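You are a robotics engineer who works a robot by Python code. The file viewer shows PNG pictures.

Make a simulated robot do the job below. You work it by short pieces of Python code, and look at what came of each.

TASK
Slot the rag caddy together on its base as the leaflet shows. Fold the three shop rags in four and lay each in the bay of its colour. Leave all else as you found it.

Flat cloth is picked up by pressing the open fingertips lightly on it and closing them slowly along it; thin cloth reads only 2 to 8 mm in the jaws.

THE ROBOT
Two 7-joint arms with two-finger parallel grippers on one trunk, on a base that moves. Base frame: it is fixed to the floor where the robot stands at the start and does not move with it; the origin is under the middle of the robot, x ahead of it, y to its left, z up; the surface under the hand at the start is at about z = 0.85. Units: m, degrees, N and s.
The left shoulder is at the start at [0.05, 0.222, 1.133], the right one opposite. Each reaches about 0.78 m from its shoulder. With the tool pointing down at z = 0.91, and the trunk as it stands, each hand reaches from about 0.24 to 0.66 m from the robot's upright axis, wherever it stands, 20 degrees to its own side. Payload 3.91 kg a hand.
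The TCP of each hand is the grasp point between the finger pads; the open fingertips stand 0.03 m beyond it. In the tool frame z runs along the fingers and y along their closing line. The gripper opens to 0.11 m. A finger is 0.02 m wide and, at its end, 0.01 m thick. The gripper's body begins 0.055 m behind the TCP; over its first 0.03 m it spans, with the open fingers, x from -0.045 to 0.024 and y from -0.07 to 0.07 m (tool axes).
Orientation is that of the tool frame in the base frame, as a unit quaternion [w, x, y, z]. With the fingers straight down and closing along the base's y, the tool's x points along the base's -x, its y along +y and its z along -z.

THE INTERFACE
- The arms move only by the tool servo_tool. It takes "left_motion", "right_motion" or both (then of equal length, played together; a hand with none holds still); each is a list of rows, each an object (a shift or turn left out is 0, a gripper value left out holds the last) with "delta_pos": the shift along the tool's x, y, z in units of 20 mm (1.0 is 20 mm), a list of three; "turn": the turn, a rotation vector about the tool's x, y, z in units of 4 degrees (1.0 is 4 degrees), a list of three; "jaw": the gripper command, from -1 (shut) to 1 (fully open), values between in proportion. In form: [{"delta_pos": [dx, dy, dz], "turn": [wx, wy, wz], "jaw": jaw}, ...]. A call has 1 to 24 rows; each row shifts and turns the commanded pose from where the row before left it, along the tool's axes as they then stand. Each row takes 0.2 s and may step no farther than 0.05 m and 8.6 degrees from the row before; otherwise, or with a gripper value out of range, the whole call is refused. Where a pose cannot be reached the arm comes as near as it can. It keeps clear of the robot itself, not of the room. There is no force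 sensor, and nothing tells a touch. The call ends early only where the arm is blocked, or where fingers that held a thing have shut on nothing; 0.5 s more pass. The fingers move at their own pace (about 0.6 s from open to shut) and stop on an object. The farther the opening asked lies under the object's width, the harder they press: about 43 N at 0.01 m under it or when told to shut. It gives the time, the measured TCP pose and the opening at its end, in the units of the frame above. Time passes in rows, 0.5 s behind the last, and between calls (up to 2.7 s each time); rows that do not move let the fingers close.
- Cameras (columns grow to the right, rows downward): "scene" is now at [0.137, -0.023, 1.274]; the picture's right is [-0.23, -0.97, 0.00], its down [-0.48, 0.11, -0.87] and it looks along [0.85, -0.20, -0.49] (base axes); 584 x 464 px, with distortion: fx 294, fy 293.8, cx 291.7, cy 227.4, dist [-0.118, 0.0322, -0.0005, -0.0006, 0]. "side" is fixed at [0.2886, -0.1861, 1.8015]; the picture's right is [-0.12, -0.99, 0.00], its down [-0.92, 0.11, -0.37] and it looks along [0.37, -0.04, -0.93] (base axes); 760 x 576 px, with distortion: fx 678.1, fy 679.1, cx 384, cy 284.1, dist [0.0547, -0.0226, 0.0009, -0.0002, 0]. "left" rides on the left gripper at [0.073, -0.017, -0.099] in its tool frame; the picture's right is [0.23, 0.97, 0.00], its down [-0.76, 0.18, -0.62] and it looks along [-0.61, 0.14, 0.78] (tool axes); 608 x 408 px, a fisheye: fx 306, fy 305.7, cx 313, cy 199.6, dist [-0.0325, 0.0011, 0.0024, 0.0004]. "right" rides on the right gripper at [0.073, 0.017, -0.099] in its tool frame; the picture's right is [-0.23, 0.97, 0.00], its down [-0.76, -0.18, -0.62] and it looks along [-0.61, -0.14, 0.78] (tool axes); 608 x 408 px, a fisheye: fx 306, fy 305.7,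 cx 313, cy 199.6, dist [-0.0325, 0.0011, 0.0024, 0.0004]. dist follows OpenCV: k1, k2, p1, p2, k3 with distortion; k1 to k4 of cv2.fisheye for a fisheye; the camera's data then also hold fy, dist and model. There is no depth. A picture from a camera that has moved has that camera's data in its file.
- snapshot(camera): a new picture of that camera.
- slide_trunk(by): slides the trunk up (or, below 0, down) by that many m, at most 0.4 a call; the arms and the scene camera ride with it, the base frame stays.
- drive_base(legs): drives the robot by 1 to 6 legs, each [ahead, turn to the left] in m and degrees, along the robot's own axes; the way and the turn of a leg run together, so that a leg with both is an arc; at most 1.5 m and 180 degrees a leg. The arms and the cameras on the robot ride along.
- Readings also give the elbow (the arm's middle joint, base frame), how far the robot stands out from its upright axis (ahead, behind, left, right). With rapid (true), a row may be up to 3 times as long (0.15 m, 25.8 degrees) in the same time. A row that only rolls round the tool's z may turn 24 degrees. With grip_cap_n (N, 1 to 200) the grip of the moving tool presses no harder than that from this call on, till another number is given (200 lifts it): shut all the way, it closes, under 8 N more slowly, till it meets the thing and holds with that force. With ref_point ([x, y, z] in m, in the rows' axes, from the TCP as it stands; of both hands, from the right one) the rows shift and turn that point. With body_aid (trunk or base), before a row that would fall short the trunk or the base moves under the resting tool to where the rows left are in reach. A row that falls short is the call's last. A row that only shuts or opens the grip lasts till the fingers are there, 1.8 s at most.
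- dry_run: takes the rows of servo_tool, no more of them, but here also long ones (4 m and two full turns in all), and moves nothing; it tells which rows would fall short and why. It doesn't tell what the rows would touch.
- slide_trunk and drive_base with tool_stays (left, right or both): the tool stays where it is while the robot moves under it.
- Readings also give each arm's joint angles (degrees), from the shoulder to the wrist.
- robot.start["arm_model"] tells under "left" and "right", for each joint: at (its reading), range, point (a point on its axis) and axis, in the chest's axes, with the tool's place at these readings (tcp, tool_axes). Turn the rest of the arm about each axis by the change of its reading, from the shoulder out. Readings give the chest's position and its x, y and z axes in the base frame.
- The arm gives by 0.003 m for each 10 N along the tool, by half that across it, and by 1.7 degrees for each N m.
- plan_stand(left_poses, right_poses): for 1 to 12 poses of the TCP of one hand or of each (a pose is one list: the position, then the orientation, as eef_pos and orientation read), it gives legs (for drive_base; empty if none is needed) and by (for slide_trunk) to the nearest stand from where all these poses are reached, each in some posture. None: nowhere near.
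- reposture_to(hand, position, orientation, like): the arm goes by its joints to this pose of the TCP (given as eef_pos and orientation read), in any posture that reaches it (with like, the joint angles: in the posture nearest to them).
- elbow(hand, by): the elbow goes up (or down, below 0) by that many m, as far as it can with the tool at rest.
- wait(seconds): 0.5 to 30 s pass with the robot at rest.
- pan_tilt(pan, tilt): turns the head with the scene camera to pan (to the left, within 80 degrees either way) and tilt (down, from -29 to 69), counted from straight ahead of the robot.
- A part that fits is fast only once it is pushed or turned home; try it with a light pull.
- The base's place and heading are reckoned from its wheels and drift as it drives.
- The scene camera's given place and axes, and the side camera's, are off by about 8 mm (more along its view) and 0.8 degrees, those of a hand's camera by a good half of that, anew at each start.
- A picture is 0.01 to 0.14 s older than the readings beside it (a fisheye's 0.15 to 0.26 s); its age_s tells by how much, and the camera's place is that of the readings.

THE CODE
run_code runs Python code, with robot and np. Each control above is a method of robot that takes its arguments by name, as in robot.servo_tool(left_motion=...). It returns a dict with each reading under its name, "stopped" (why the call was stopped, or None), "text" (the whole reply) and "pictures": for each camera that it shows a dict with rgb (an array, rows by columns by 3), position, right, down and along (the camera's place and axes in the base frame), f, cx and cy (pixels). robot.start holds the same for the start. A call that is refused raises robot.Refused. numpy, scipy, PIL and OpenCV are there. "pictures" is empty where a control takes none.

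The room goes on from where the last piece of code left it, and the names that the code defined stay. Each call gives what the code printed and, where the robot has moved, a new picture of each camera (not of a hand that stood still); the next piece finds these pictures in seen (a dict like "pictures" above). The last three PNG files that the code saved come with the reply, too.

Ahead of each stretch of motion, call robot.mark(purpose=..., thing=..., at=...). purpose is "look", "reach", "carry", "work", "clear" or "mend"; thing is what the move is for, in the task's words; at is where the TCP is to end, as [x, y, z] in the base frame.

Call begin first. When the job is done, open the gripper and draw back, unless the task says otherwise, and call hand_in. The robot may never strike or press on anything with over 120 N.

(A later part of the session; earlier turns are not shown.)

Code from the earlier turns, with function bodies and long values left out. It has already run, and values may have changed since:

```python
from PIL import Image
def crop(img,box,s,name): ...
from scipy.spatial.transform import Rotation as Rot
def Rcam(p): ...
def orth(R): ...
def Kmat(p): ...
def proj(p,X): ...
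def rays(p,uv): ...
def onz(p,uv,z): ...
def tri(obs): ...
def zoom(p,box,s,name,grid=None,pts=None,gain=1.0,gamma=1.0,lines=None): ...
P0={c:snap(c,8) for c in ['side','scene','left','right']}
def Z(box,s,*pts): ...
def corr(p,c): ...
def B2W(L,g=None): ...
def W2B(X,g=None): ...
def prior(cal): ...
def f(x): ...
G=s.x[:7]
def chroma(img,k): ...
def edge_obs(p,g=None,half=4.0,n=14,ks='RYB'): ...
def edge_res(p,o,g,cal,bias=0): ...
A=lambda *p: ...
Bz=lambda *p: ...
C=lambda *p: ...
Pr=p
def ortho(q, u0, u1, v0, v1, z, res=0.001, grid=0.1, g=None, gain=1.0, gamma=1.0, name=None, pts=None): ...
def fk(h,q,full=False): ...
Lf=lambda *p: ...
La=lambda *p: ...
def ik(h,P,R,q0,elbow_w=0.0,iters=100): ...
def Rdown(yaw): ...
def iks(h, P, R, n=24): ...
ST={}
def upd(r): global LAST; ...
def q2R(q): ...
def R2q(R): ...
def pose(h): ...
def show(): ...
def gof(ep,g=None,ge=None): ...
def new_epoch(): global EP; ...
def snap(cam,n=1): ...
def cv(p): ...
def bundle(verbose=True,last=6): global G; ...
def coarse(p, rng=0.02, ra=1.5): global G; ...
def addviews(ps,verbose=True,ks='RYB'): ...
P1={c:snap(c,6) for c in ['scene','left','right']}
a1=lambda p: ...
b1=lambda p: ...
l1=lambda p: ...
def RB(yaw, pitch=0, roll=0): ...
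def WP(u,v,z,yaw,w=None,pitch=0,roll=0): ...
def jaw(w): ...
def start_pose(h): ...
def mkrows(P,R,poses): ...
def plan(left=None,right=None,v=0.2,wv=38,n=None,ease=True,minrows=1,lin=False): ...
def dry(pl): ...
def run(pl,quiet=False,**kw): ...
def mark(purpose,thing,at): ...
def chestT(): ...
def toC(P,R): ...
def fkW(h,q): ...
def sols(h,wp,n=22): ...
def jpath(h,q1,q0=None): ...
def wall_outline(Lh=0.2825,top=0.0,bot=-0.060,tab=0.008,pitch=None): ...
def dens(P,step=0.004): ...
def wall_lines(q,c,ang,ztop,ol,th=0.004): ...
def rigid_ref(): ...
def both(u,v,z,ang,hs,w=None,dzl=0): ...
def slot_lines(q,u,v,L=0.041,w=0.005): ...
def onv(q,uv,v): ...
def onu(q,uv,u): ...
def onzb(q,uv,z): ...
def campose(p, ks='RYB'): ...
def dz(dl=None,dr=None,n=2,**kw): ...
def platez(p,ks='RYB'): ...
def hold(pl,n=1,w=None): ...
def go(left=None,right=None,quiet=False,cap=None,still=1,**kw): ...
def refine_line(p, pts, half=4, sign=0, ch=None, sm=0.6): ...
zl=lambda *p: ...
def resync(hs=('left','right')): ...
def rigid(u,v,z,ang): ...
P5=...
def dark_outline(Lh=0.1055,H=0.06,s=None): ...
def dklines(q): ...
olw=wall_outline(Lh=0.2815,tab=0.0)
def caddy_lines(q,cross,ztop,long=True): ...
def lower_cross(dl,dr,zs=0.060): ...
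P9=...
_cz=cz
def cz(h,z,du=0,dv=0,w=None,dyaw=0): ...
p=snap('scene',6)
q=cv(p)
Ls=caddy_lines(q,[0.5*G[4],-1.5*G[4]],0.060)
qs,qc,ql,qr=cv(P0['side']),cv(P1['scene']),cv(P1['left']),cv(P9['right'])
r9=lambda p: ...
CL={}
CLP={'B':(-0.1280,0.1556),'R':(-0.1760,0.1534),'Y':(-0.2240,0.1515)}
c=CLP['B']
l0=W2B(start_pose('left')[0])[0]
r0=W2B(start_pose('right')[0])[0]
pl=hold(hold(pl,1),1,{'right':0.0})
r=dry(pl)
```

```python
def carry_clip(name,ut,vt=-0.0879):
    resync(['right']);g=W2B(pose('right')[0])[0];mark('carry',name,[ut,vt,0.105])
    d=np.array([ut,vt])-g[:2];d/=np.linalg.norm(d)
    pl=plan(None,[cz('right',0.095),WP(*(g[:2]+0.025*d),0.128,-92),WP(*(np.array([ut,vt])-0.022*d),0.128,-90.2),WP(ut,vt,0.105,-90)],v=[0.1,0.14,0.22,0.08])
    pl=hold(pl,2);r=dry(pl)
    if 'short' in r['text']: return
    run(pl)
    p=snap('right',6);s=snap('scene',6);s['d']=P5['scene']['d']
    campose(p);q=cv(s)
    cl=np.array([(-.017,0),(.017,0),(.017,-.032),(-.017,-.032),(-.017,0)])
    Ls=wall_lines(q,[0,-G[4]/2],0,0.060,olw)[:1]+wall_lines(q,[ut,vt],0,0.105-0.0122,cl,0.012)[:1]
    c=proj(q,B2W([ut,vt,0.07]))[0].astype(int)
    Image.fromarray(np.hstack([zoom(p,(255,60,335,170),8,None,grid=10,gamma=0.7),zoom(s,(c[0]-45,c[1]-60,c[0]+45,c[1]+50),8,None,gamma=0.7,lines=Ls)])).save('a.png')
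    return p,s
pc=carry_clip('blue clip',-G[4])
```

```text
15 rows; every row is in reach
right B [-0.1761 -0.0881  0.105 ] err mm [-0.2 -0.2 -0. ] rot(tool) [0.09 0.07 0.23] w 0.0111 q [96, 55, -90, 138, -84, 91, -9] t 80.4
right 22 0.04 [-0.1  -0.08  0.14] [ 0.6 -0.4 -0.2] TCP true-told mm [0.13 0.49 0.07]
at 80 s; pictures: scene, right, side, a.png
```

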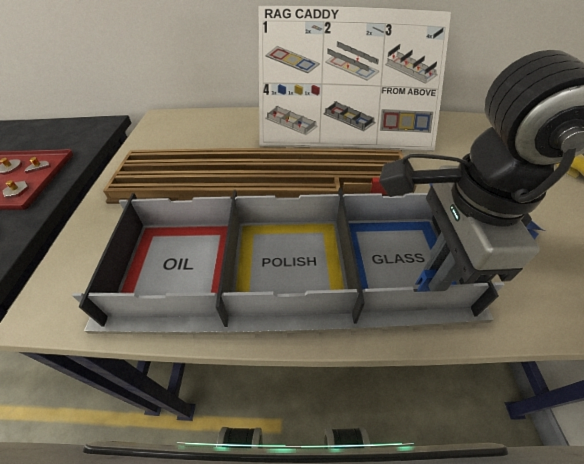

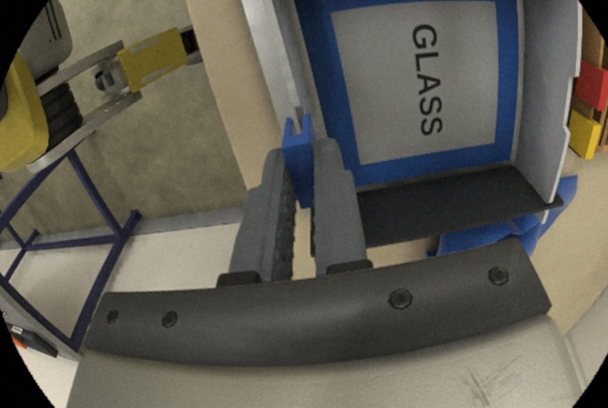

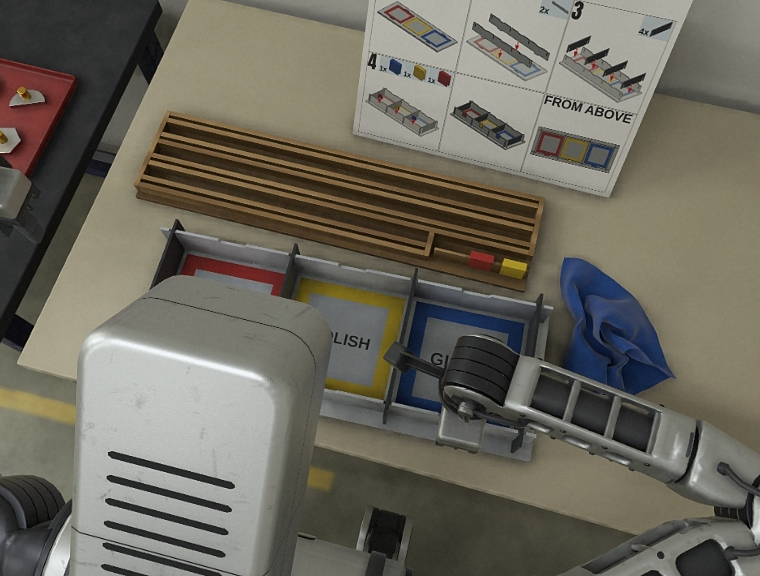

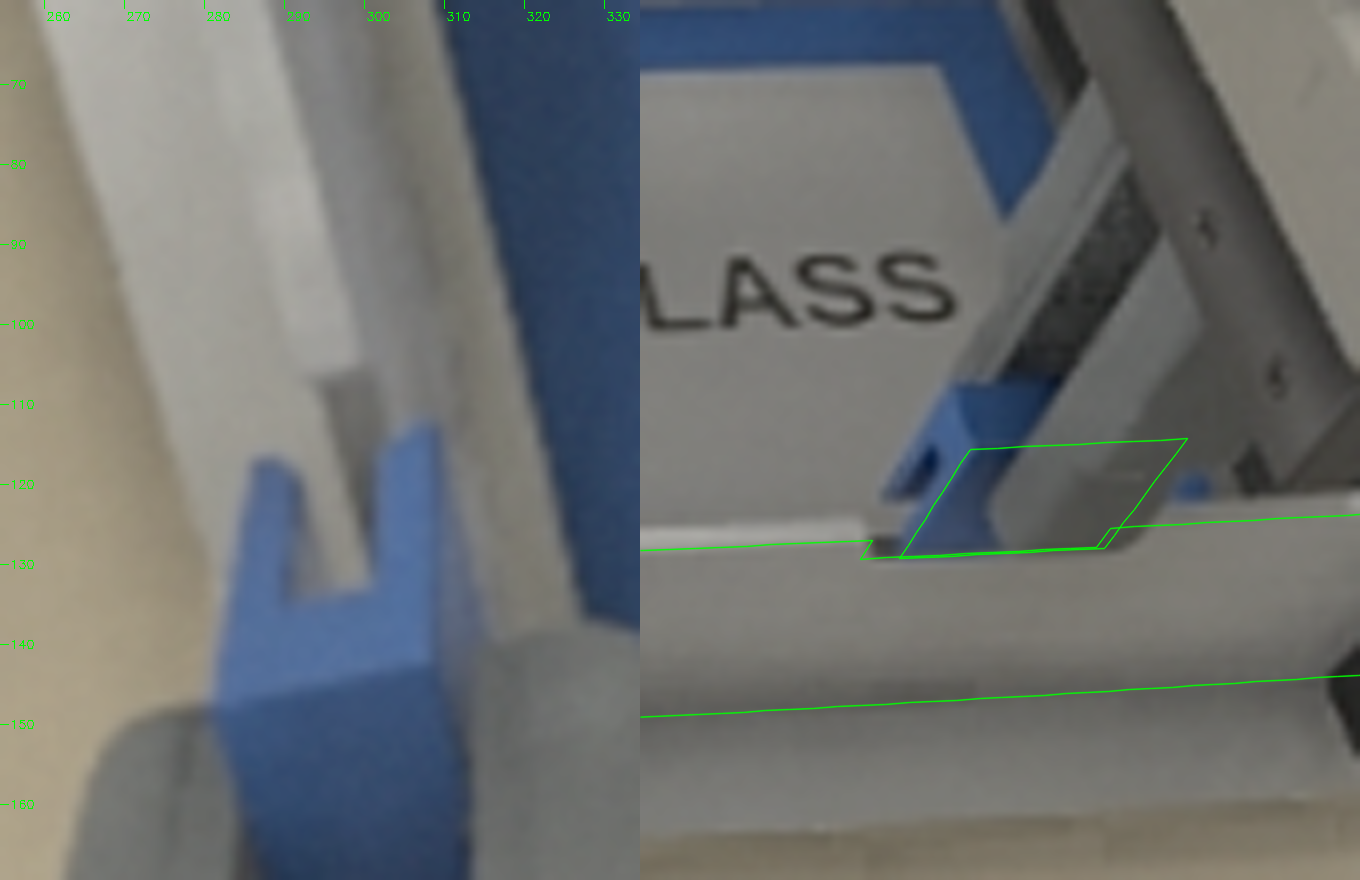

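```python
q=cv(pc[0]);zz=lambda *p:Z((255,60),8,*p)
w=onzb(q,zz((306,377),(366,366),(256,190),(313,175)),0.060);m=onzb(q,zz((253,457),(437,421)),0.061)
print(w.round(4),m.round(4));dv=w[:,1].mean()-m[:,1].mean();print(dv)
def push_clip(name,dv,du=0):
    L=W2B(start_pose('right')[0])[0];mark('work',name+' onto the near wall',[L[0],L[1],0.076])
    go(None,[cz('right',0.1005,du,dv),cz('right',0.091,du,dv)],v=0.025,lin=True,still=0)
    e=W2B(pose('right')[0])[0][2]-0.091
    if e<0.002:
        go(None,[cz('right',0.079),cz('right',0.0705)],v=[0.04,0.025],lin=True,still=1)
        p=snap('right',4);s=snap('scene',6);s['d']=P5['scene']['d'];q=cv(s);z=W2B(pose('right')[0])[0][2]
        cl=np.array([(-.017,0),(.017,0),(.017,-.032),(-.017,-.032),(-.017,0)])
        Ls=wall_lines(q,[0,-G[4]/2],0,0.060,olw)[:1]+wall_lines(q,L[:2],0,z-0.0122,cl,0.012)[:1]
        c=proj(q,B2W([L[0],L[1],0.07]))[0].astype(int)
        Image.fromarray(np.hstack([zoom(p,(255,60,335,170),8,None,grid=10,gamma=0.7),zoom(s,(c[0]-45,c[1]-60,c[0]+45,c[1]+50),8,None,gamma=0.7,lines=Ls)])).save('a.png')
push_clip('blue clip',dv)
```

```text
[[-0.1546 -0.0892  0.06  ]
 [-0.1547 -0.0855  0.06  ]
 [-0.1419 -0.089   0.06  ]
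 [-0.1418 -0.0855  0.06  ]] [[-0.1587 -0.0937  0.061 ]
 [-0.159  -0.082   0.061 ]]
0.0004998550609465746
right B [-0.176  -0.0872  0.0911] err mm [-0.1  0.2  0.1] rot(tool) [0.09 0.07 0.23] w 0.0111 q [94, 55, -92, 138, -87, 89, -9] t 81.5
  chest tilt 0.0 0.0
right B [-0.1759 -0.0871  0.0759] err mm [-0.1  0.3  5.4] rot(tool) [-0.16  0.03  0.23] w 0.0111 q [92, 55, -93, 138, -91, 88, -9] t 82.6
  chest tilt 0.0008 -0.0003
at 83 s; pictures: scene, right, side, a.png
```

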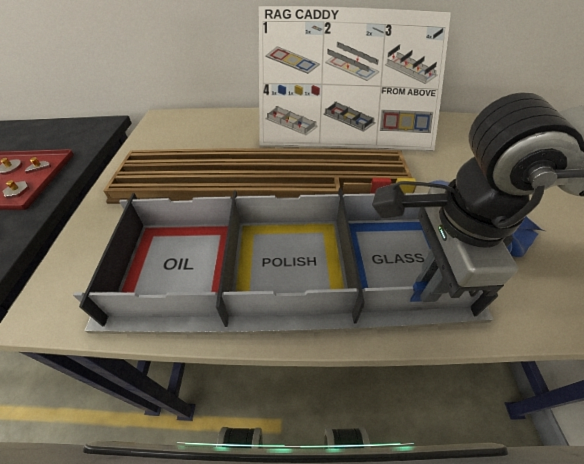

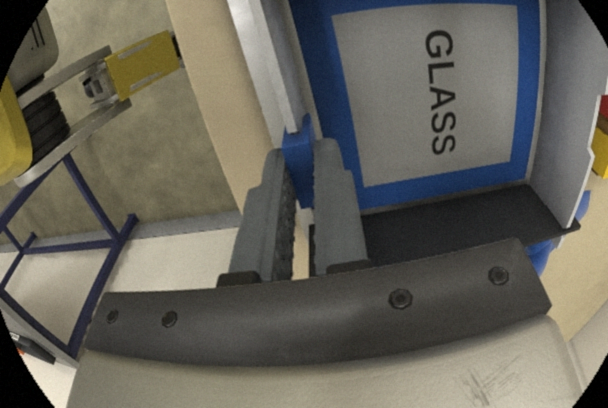

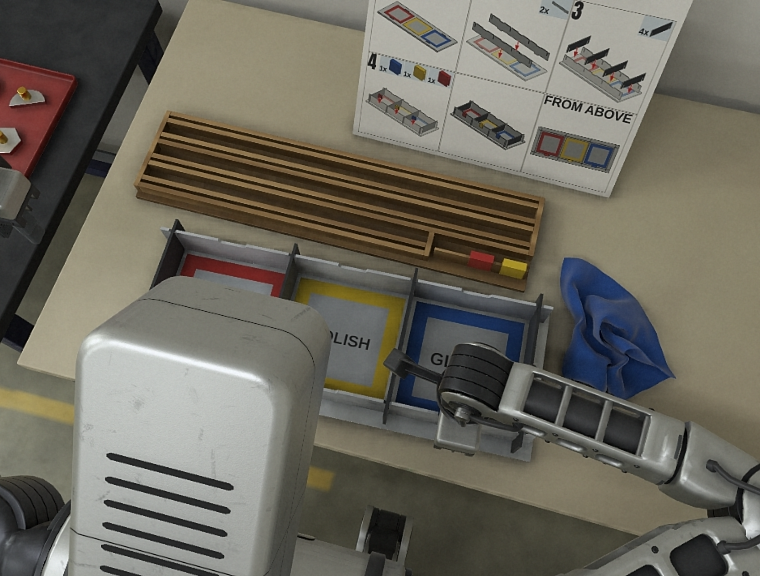

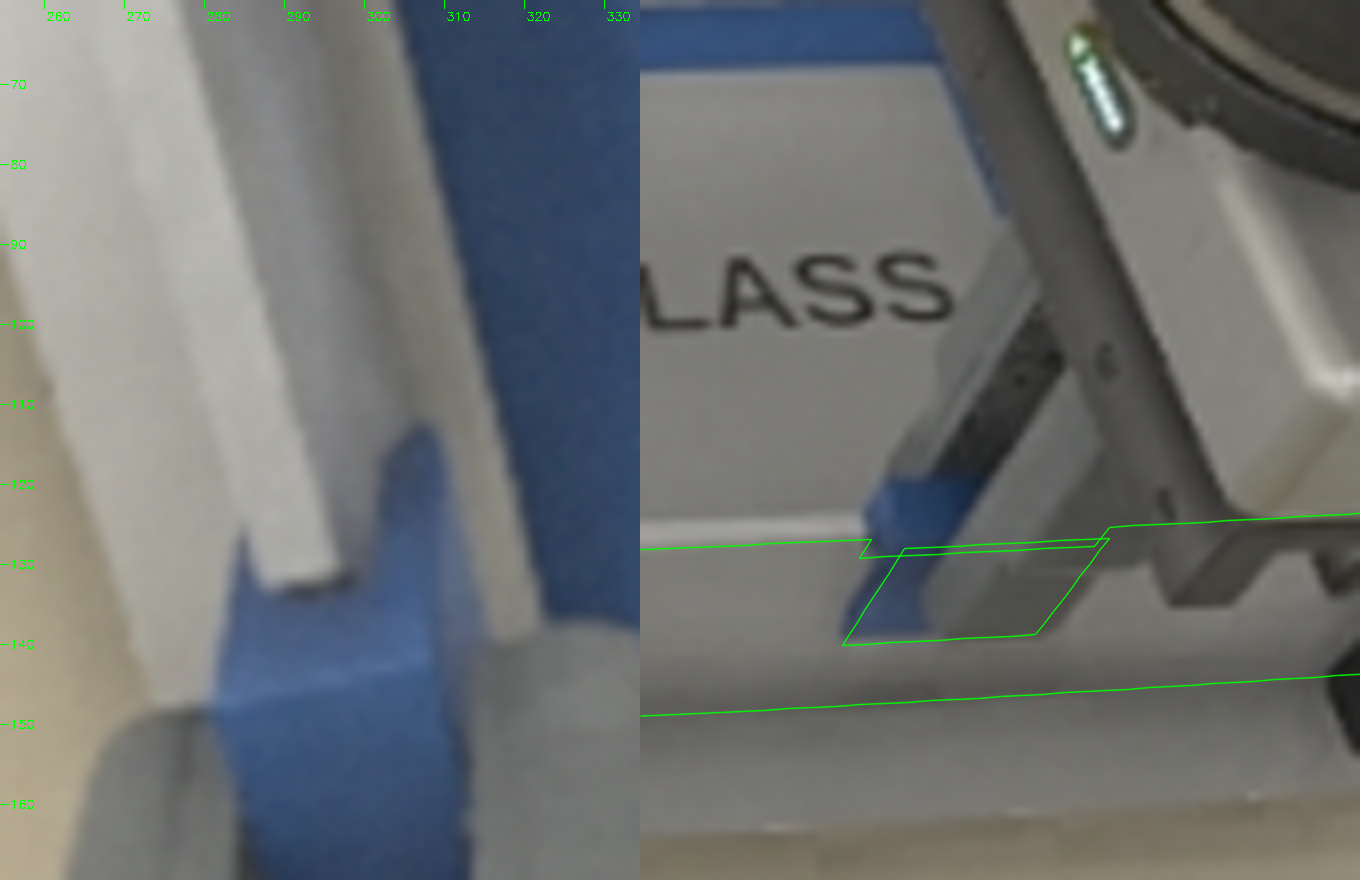

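```python
go(None,[cz('right',0.0775)],v=0.025,still=2);
p=snap('right',4);zoom(p,(255,60,335,170),8,'a.png',grid=10,gamma=0.7);
```

```text
right B [-0.1759 -0.0871  0.0775] err mm [-0.1  0.3 -0. ] rot(tool) [0.09 0.07 0.23] w 0.0111 q [92, 55, -93, 138, -90, 88, -9] t 83.6
  chest tilt 0.0 0.0
at 84 s; pictures: scene, side, a.png
```

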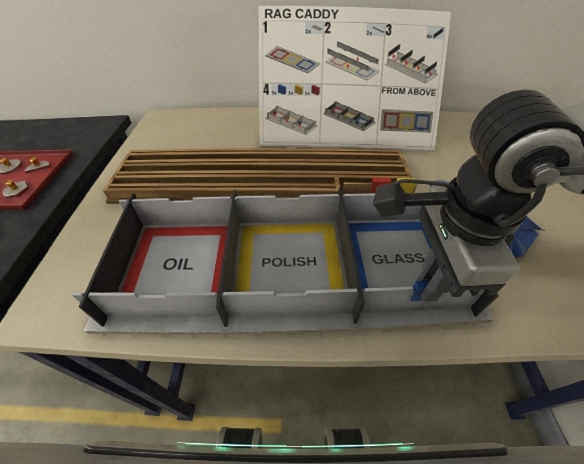

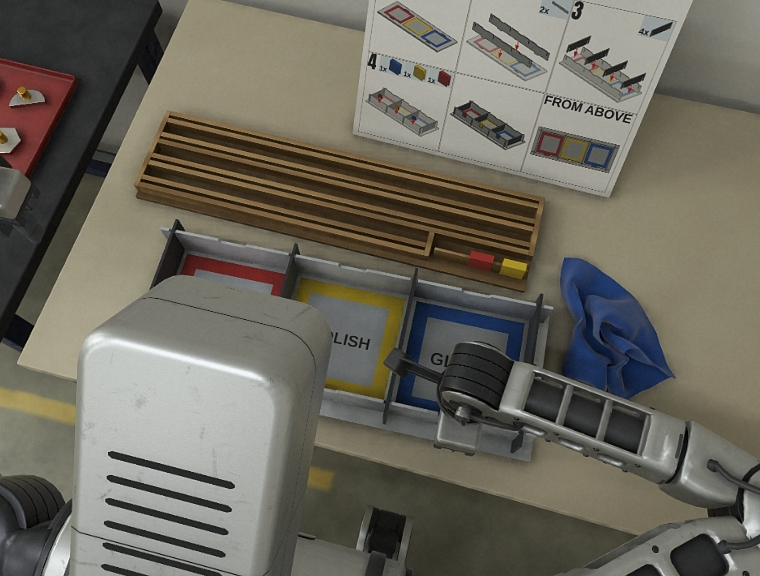

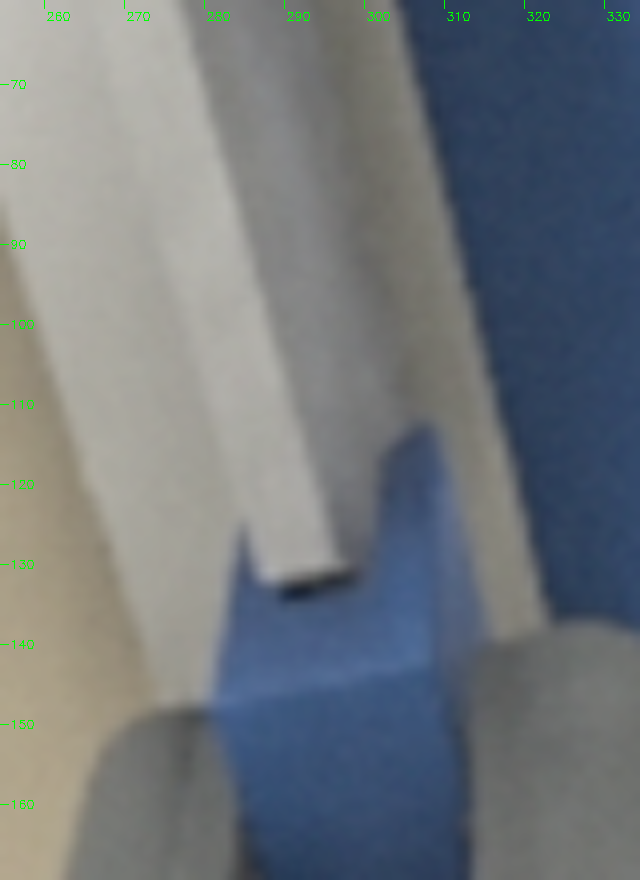

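```python
def release_and_pick(prev,name,c):
    L=W2B(start_pose('right')[0])[0];mark('clear',prev,[L[0],L[1],0.12])
    pl=hold(plan(None,[cz('right',0.0745)],v=0.04),1,0.03);run(pl);resync(['right'])
    mark('reach',name,[*c,0.050]);g=W2B(pose('right')[0])[0];d=np.array(c)-g[:2];d/=np.linalg.norm(d)
    pl=plan(None,[cz('right',0.103),WP(*(g[:2]+0.025*d),0.122,-90.2),WP(*(np.array(c)-0.025*d),0.118,-92),WP(*c,0.09,-92.35),WP(*c,0.050,-92.35)],v=[0.12,0.14,0.23,0.13,0.08])
    pl=hold(hold(pl,1),1,0.0);r=dry(pl)
    if 'short' not in r['text']: run(pl)
    return 0.009<ST['right_gripper_width']<0.013
if release_and_pick('blue clip','yellow clip',CLP['Y']): pc=carry_clip('yellow clip',0.0,-0.0876)
```

```text
right B [-0.1759 -0.0872  0.0745] err mm [-0.   0.2 -0. ] rot(tool) [0.09 0.07 0.23] w 0.03 q [92, 55, -93, 138, -91, 88, -9] t 84.3
15 rows; every row is in reach
right B [-0.223   0.1514  0.0503] err mm [ 1.  -0.1  0.3] rot(tool) [-0.13 -0.22 -0.31] w 0.0111 q [89, 36, -94, 77, -90, 85, -49] t 87.8
17 rows; every row is in reach
right B [-0.0003 -0.0874  0.1066] err mm [-0.3  0.2  1.6] rot(tool) [0.37 0.27 0.23] w 0.0111 q [97, 15, -90, 120, -83, 88, 13] t 91.4
right 46 0.08 [-0.01  0.07  0.13] [ 0.1 -0.1  0.4] TCP true-told mm [-0.25  0.21 -0.4 ]
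at 91 s; pictures: scene, right, side, a.png
```

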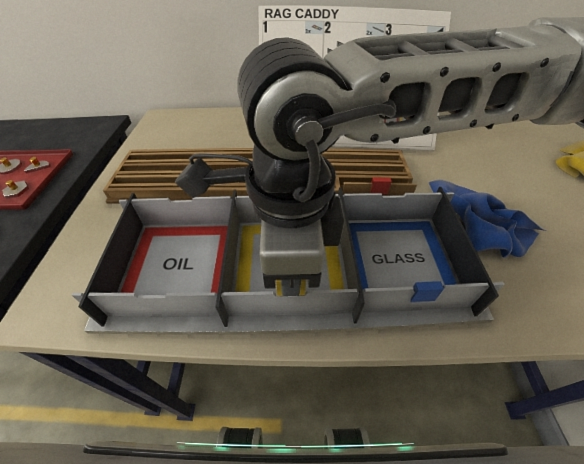

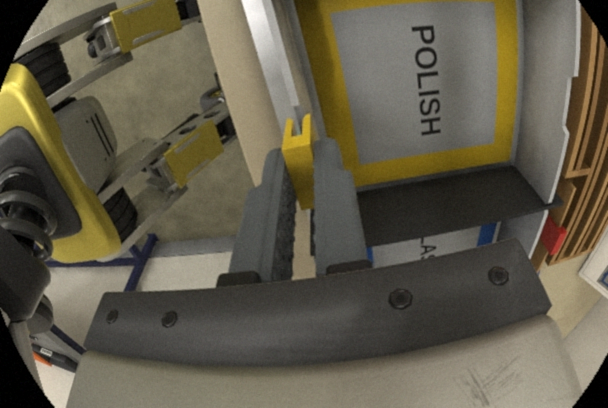

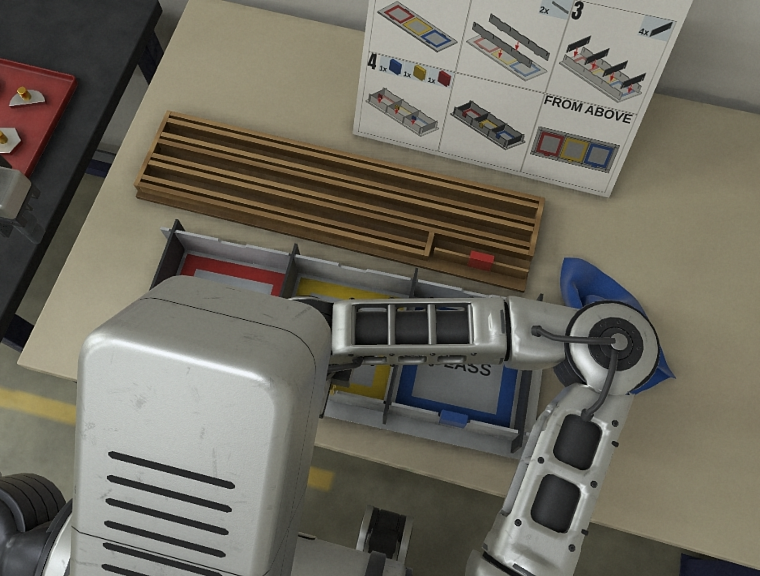

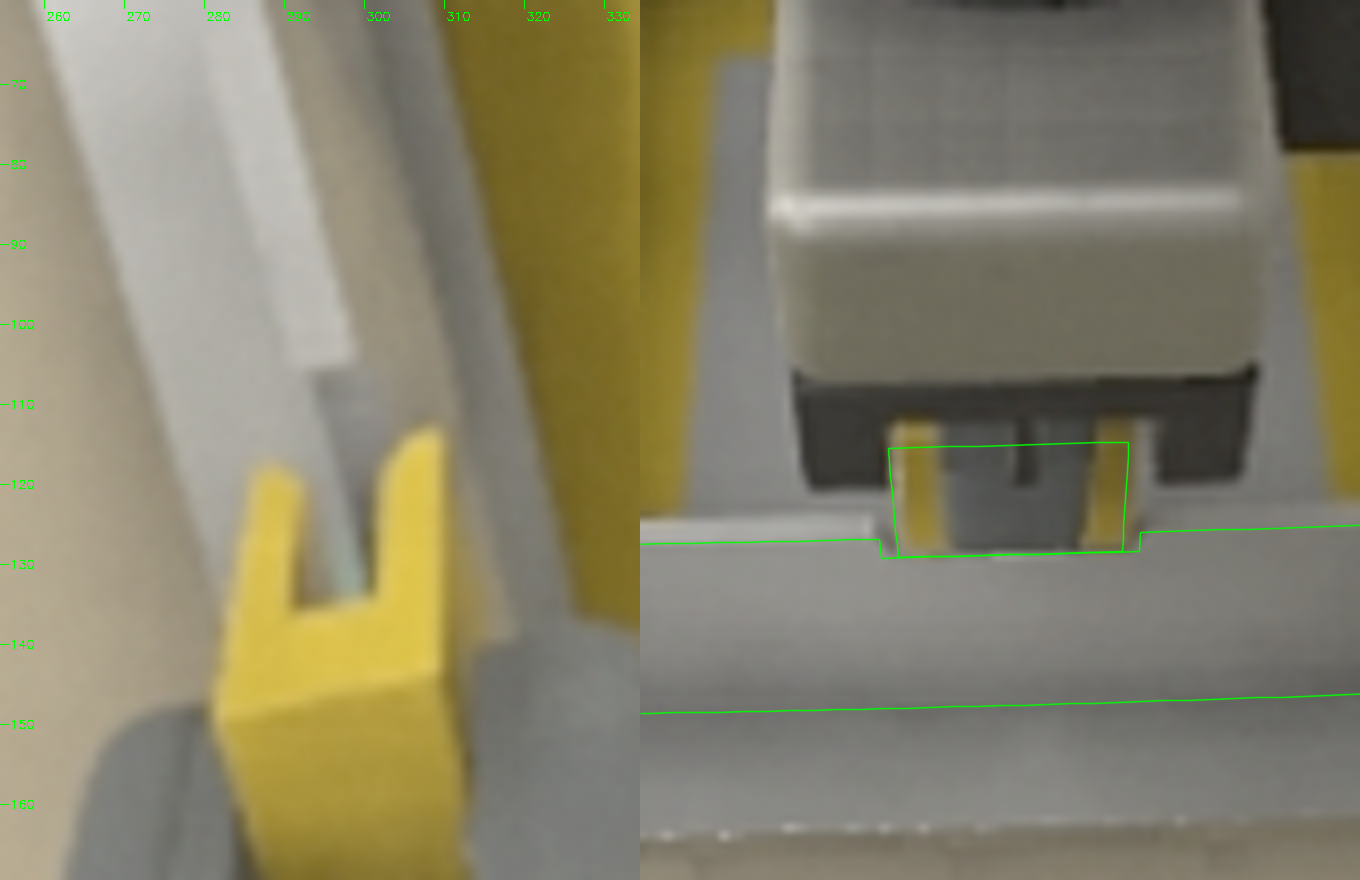

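```python
q=cv(pc[0]);z=pc[0]['true'][2]
w=onzb(q,zz((292,368),(355,362),(205,50),(266,35)),0.060);m=onzb(q,zz((255,466),(441,428)),z-0.0441)
print(w.round(4),m.round(4));dv=w[:,1].mean()-m[:,1].mean();print(dv)
resync(['right'])
push_clip('yellow clip',dv,0.0012)
```

```text
[[ 0.0216 -0.0896  0.06  ]
 [ 0.021  -0.0857  0.06  ]
 [ 0.0429 -0.0895  0.06  ]
 [ 0.0429 -0.0857  0.06  ]] [[ 0.0164 -0.0932  0.0621]
 [ 0.0163 -0.0813  0.0621]]
-0.0003531275413452273
right B [ 0.001  -0.0873  0.0909] err mm [ 0.1  0.4 -0.1] rot(tool) [-0. -0. -0.] w 0.0111 q [95, 15, -92, 120, -86, 86, 13] t 92.6
  chest tilt 0.0 0.0
right B [ 0.0011 -0.0877  0.076 ] err mm [0.2 0.1 5.5] rot(tool) [-0.69 -0.21 -0.16] w 0.0111 q [94, 14, -94, 120, -89, 85, 14] t 93.7
  chest tilt 0.0007 0.0001
at 94 s; pictures: scene, right, side, a.png
```

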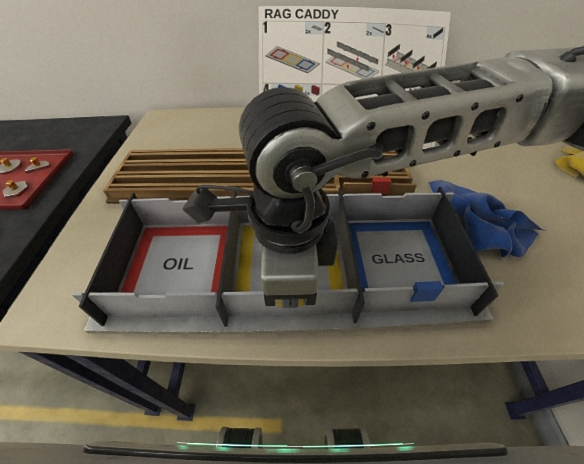

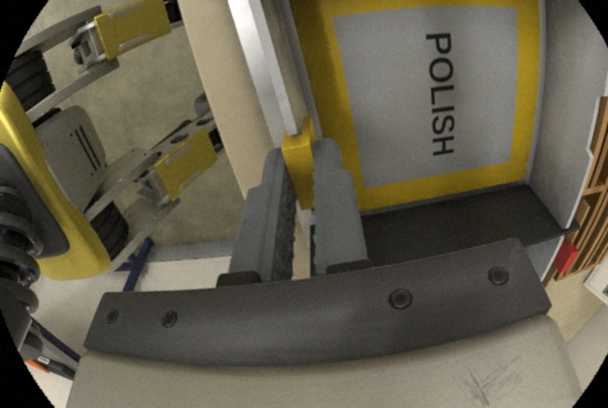

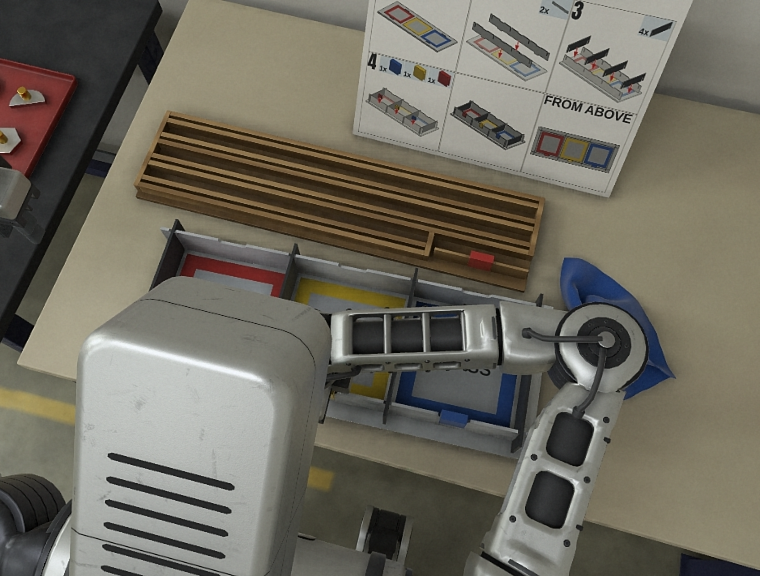

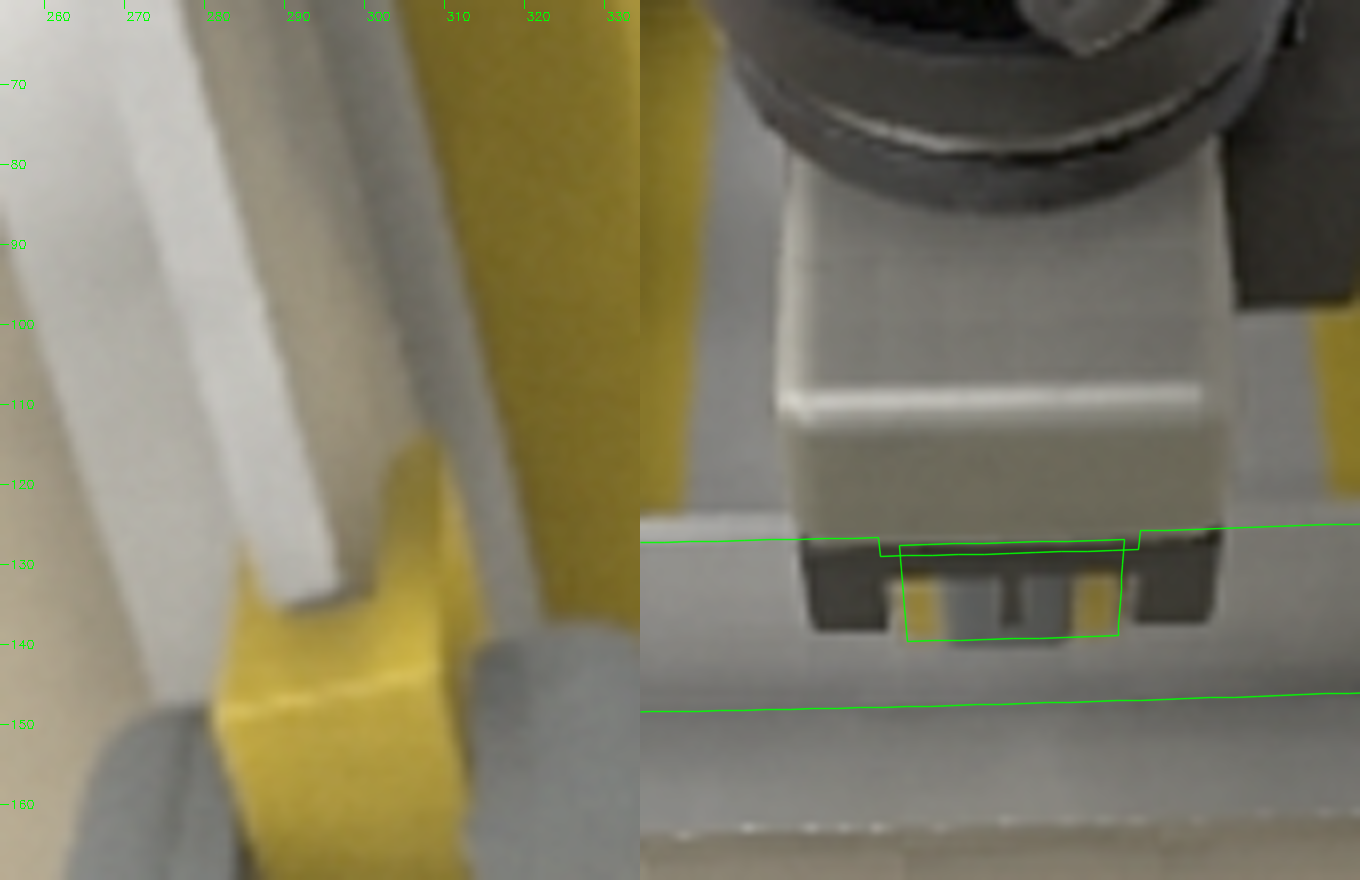

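```python
r=dry(plan(None,[WP(0,0,0.13,-90),WP(0.16,-0.07,0.128,-90),WP(G[4],-0.088,0.105,-90),WP(G[4],-0.088,0.07,-90)]))
if 'short' not in r['text'] and release_and_pick('yellow clip','red clip',CLP['R']): pc=carry_clip('red clip',G[4],-0.0878)
```

```text
11 rows; every row is in reach
right B [ 0.0011 -0.0875  0.0738] err mm [ 0.2  0.3 -0.7] rot(tool) [-0.21 -0.29 -0.16] w 0.03 q [94, 14, -94, 120, -88, 85, 13] t 94.4
17 rows; every row is in reach
right B [-0.1764  0.1537  0.0497] err mm [-0.4  0.3 -0.3] rot(tool) [-0.23  0.54 -0.15] w 0.0111 q [89, 30, -94, 76, -90, 85, -45] t 98.2
20 rows; every row is in reach
right B [ 0.1774 -0.0868  0.1044] err mm [ 1.6  1.  -0.6] rot(tool) [ 0.39 -0.15  0.32] w 0.0111 q [97, -20, -91, 82, -83, 88, 10] t 102.3
right 64 0.11 [0.05 0.02 0.13] [0.5 0.6 0.3] TCP true-told mm [-0.69  0.44  0.03]
at 102 s; pictures: scene, right, side, a.png
```

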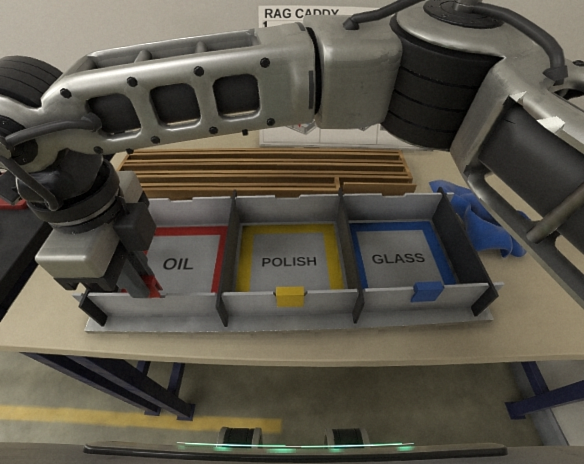

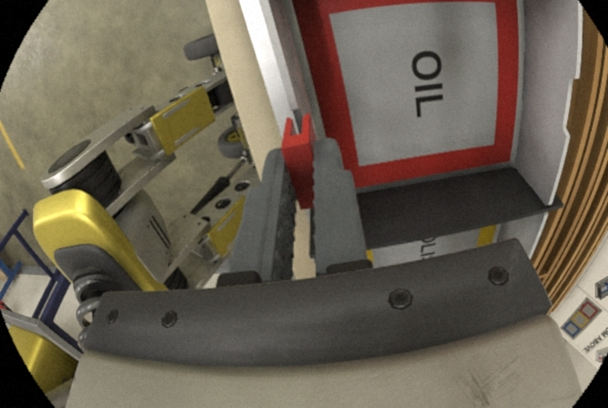

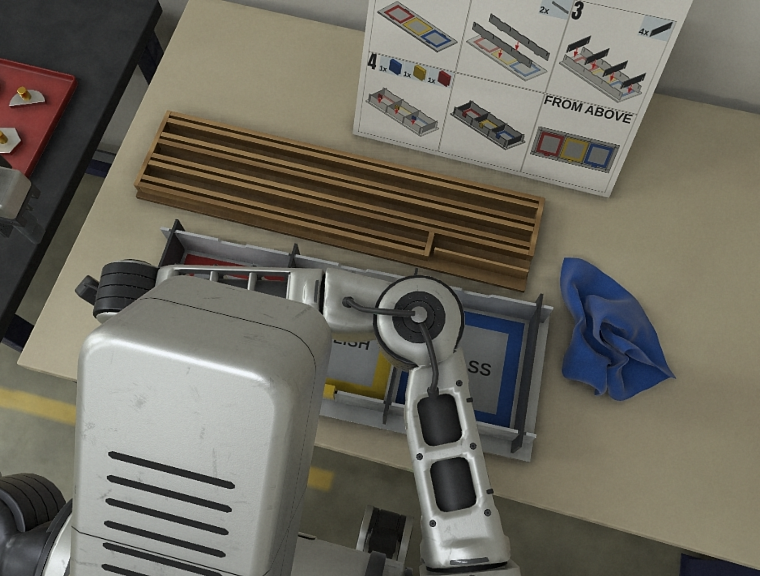

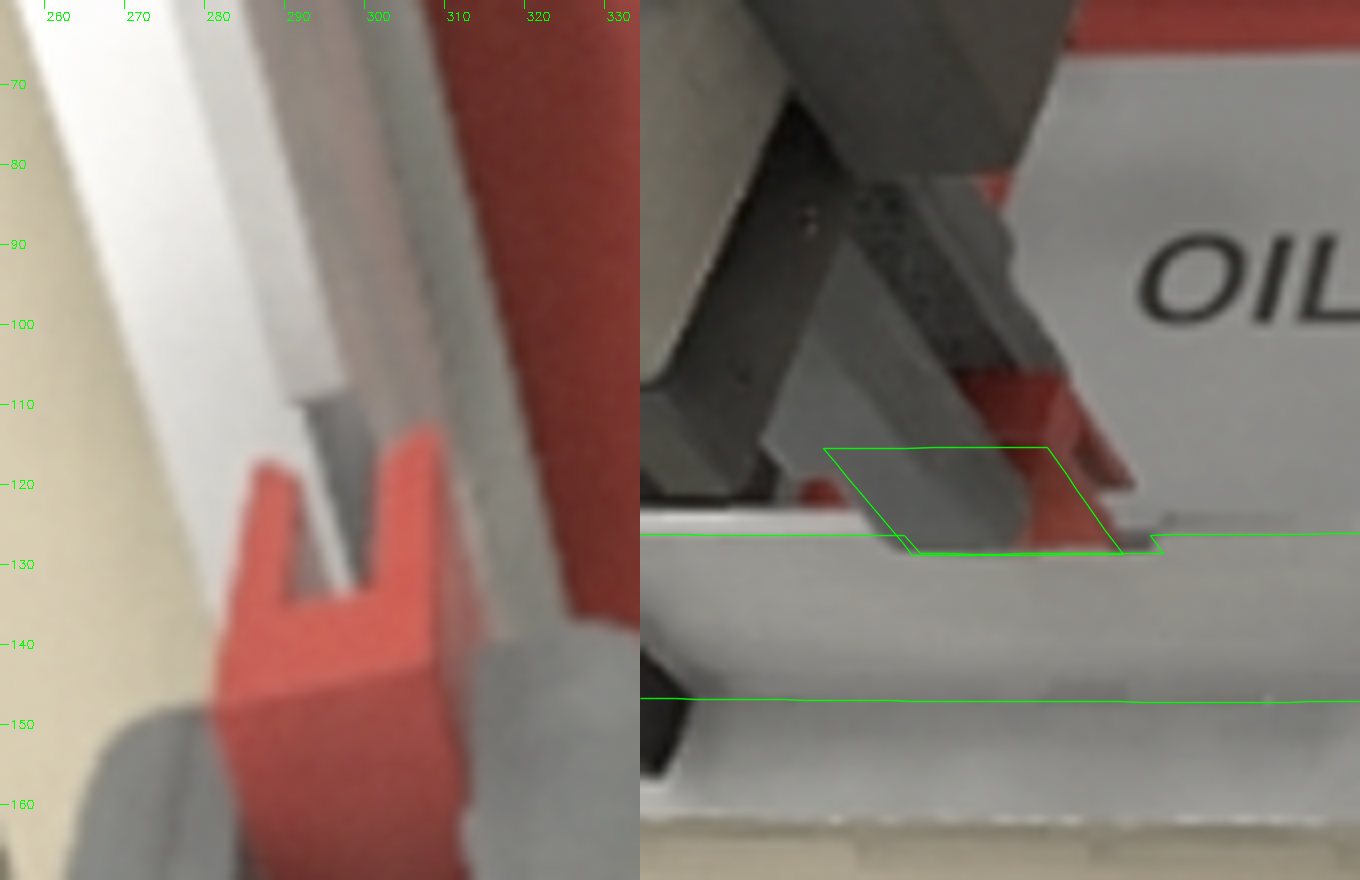

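```python
q=cv(pc[0]);z=pc[0]['true'][2]
w=onzb(q,zz((288,401),(346,389),(185,50),(247,35)),0.060);m=onzb(q,zz((254,460),(437,423)),z-0.0437)
print(w.round(4),m.round(4));dv=w[:,1].mean()-m[:,1].mean();print(dv)
resync(['right'])
push_clip('red clip',dv,-0.001)
```

```text
[[ 0.197  -0.0893  0.06  ]
 [ 0.1969 -0.0856  0.06  ]
 [ 0.2205 -0.0894  0.06  ]
 [ 0.2205 -0.0856  0.06  ]] [[ 0.1938 -0.0922  0.0607]
 [ 0.1937 -0.0806  0.0607]]
-0.001043463444226428
right B [ 0.1761 -0.0877  0.0912] err mm [-0.4  0.1  0.2] rot(tool) [0. 0. 0.] w 0.0111 q [96, -19, -92, 83, -84, 87, 10] t 103.4
  chest tilt 0.0 0.0
right B [ 0.1759 -0.0876  0.0754] err mm [-0.5  0.3  4.9] rot(tool) [-0.1   0.35 -0.  ] w 0.0111 q [94, -19, -94, 83, -85, 85, 10] t 104.5
  chest tilt 0.0005 0.0006
at 105 s; pictures: scene, right, side, a.png
```

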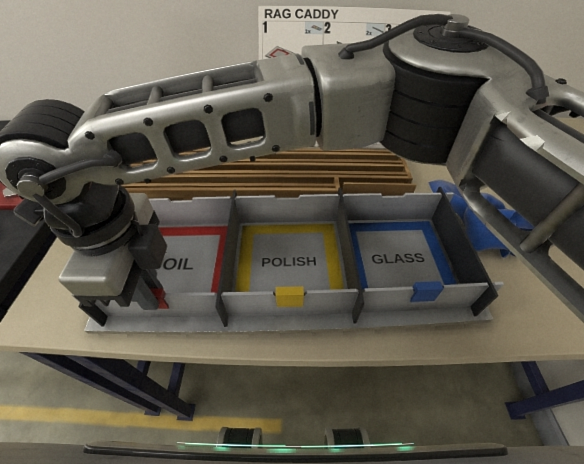

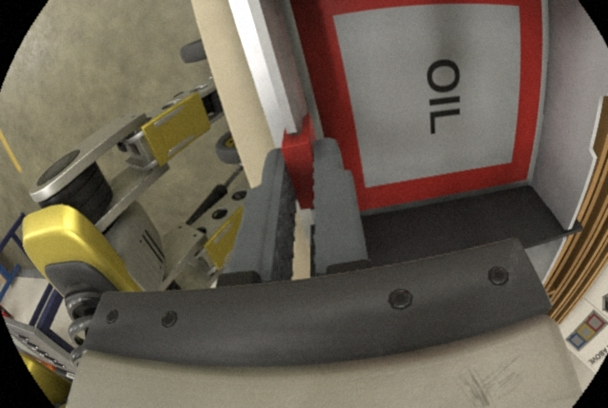

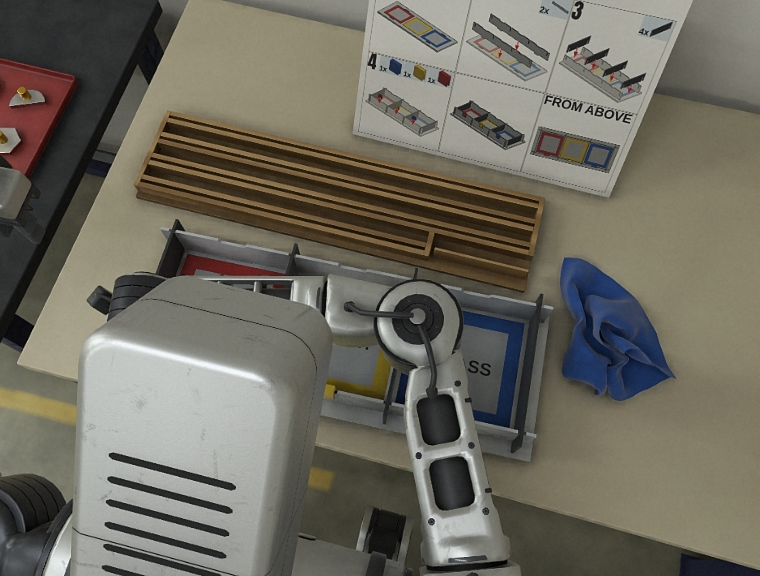

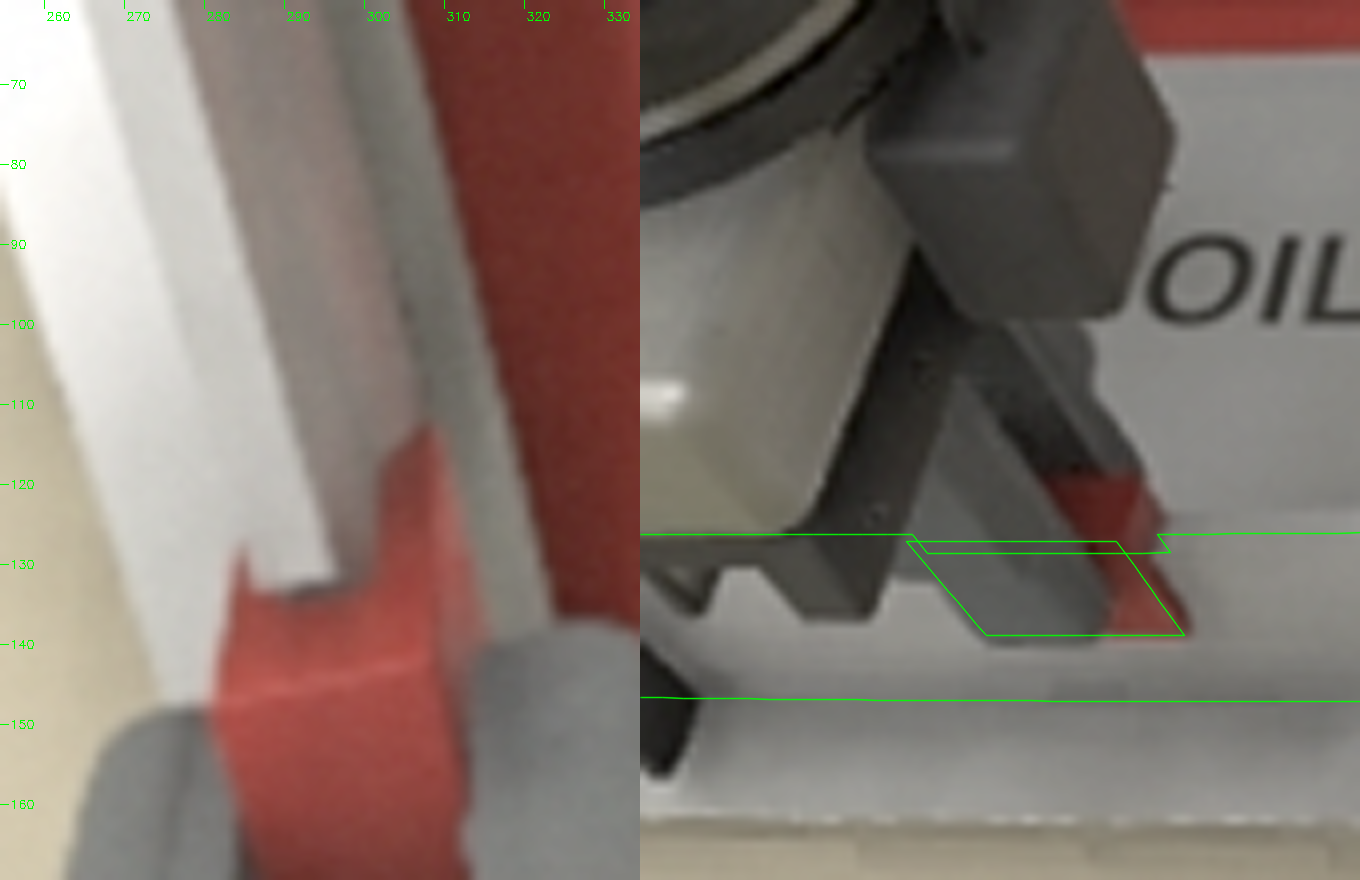

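```python
Pb=snap('side',8)
Image.fromarray(np.hstack([zoom(Pb,(550,245,690,415),5,None,grid=20,gamma=0.7),zoom(P1['right'],(240,28,420,198),5,None,grid=20,gamma=0.7)])).save('a.png')
Image.fromarray(np.hstack([zoom(P9['right'],(100,75,280,245),4,None,grid=20,gamma=0.7),zoom(P1['scene'],(430,185,566,298),6,None,grid=20,gamma=0.7)[:680][np.minimum(np.arange(680),677)]])).save('b.png')
q=cv(P0['right']);print('floor/wall',onzb(q,[(152,3),(152,28)],-G[2]).round(3))
q=cv(Pr);print('floor/wall',onzb(q,np.array([(680,492),(740,560)])/2,-G[2]).round(3))
zoom(Pr,(320,215,420,320),8,'c.png',grid=10,gamma=0.6);
print('table right edge',onzb(q,np.array([(724,188),(850,255),(975,322)])/2,-0.01).round(3))
```

```text
floor/wall [[-0.92  -0.19  -0.863]
 [-0.921 -0.081 -0.863]]
floor/wall [[-0.883  0.429 -0.863]
 [-0.878  0.144 -0.863]]
table right edge [[-0.93   0.484 -0.01 ]
 [-0.905  0.113 -0.01 ]
 [-0.898 -0.134 -0.01 ]]
at 105 s; pictures: a.png, b.png, c.png
```

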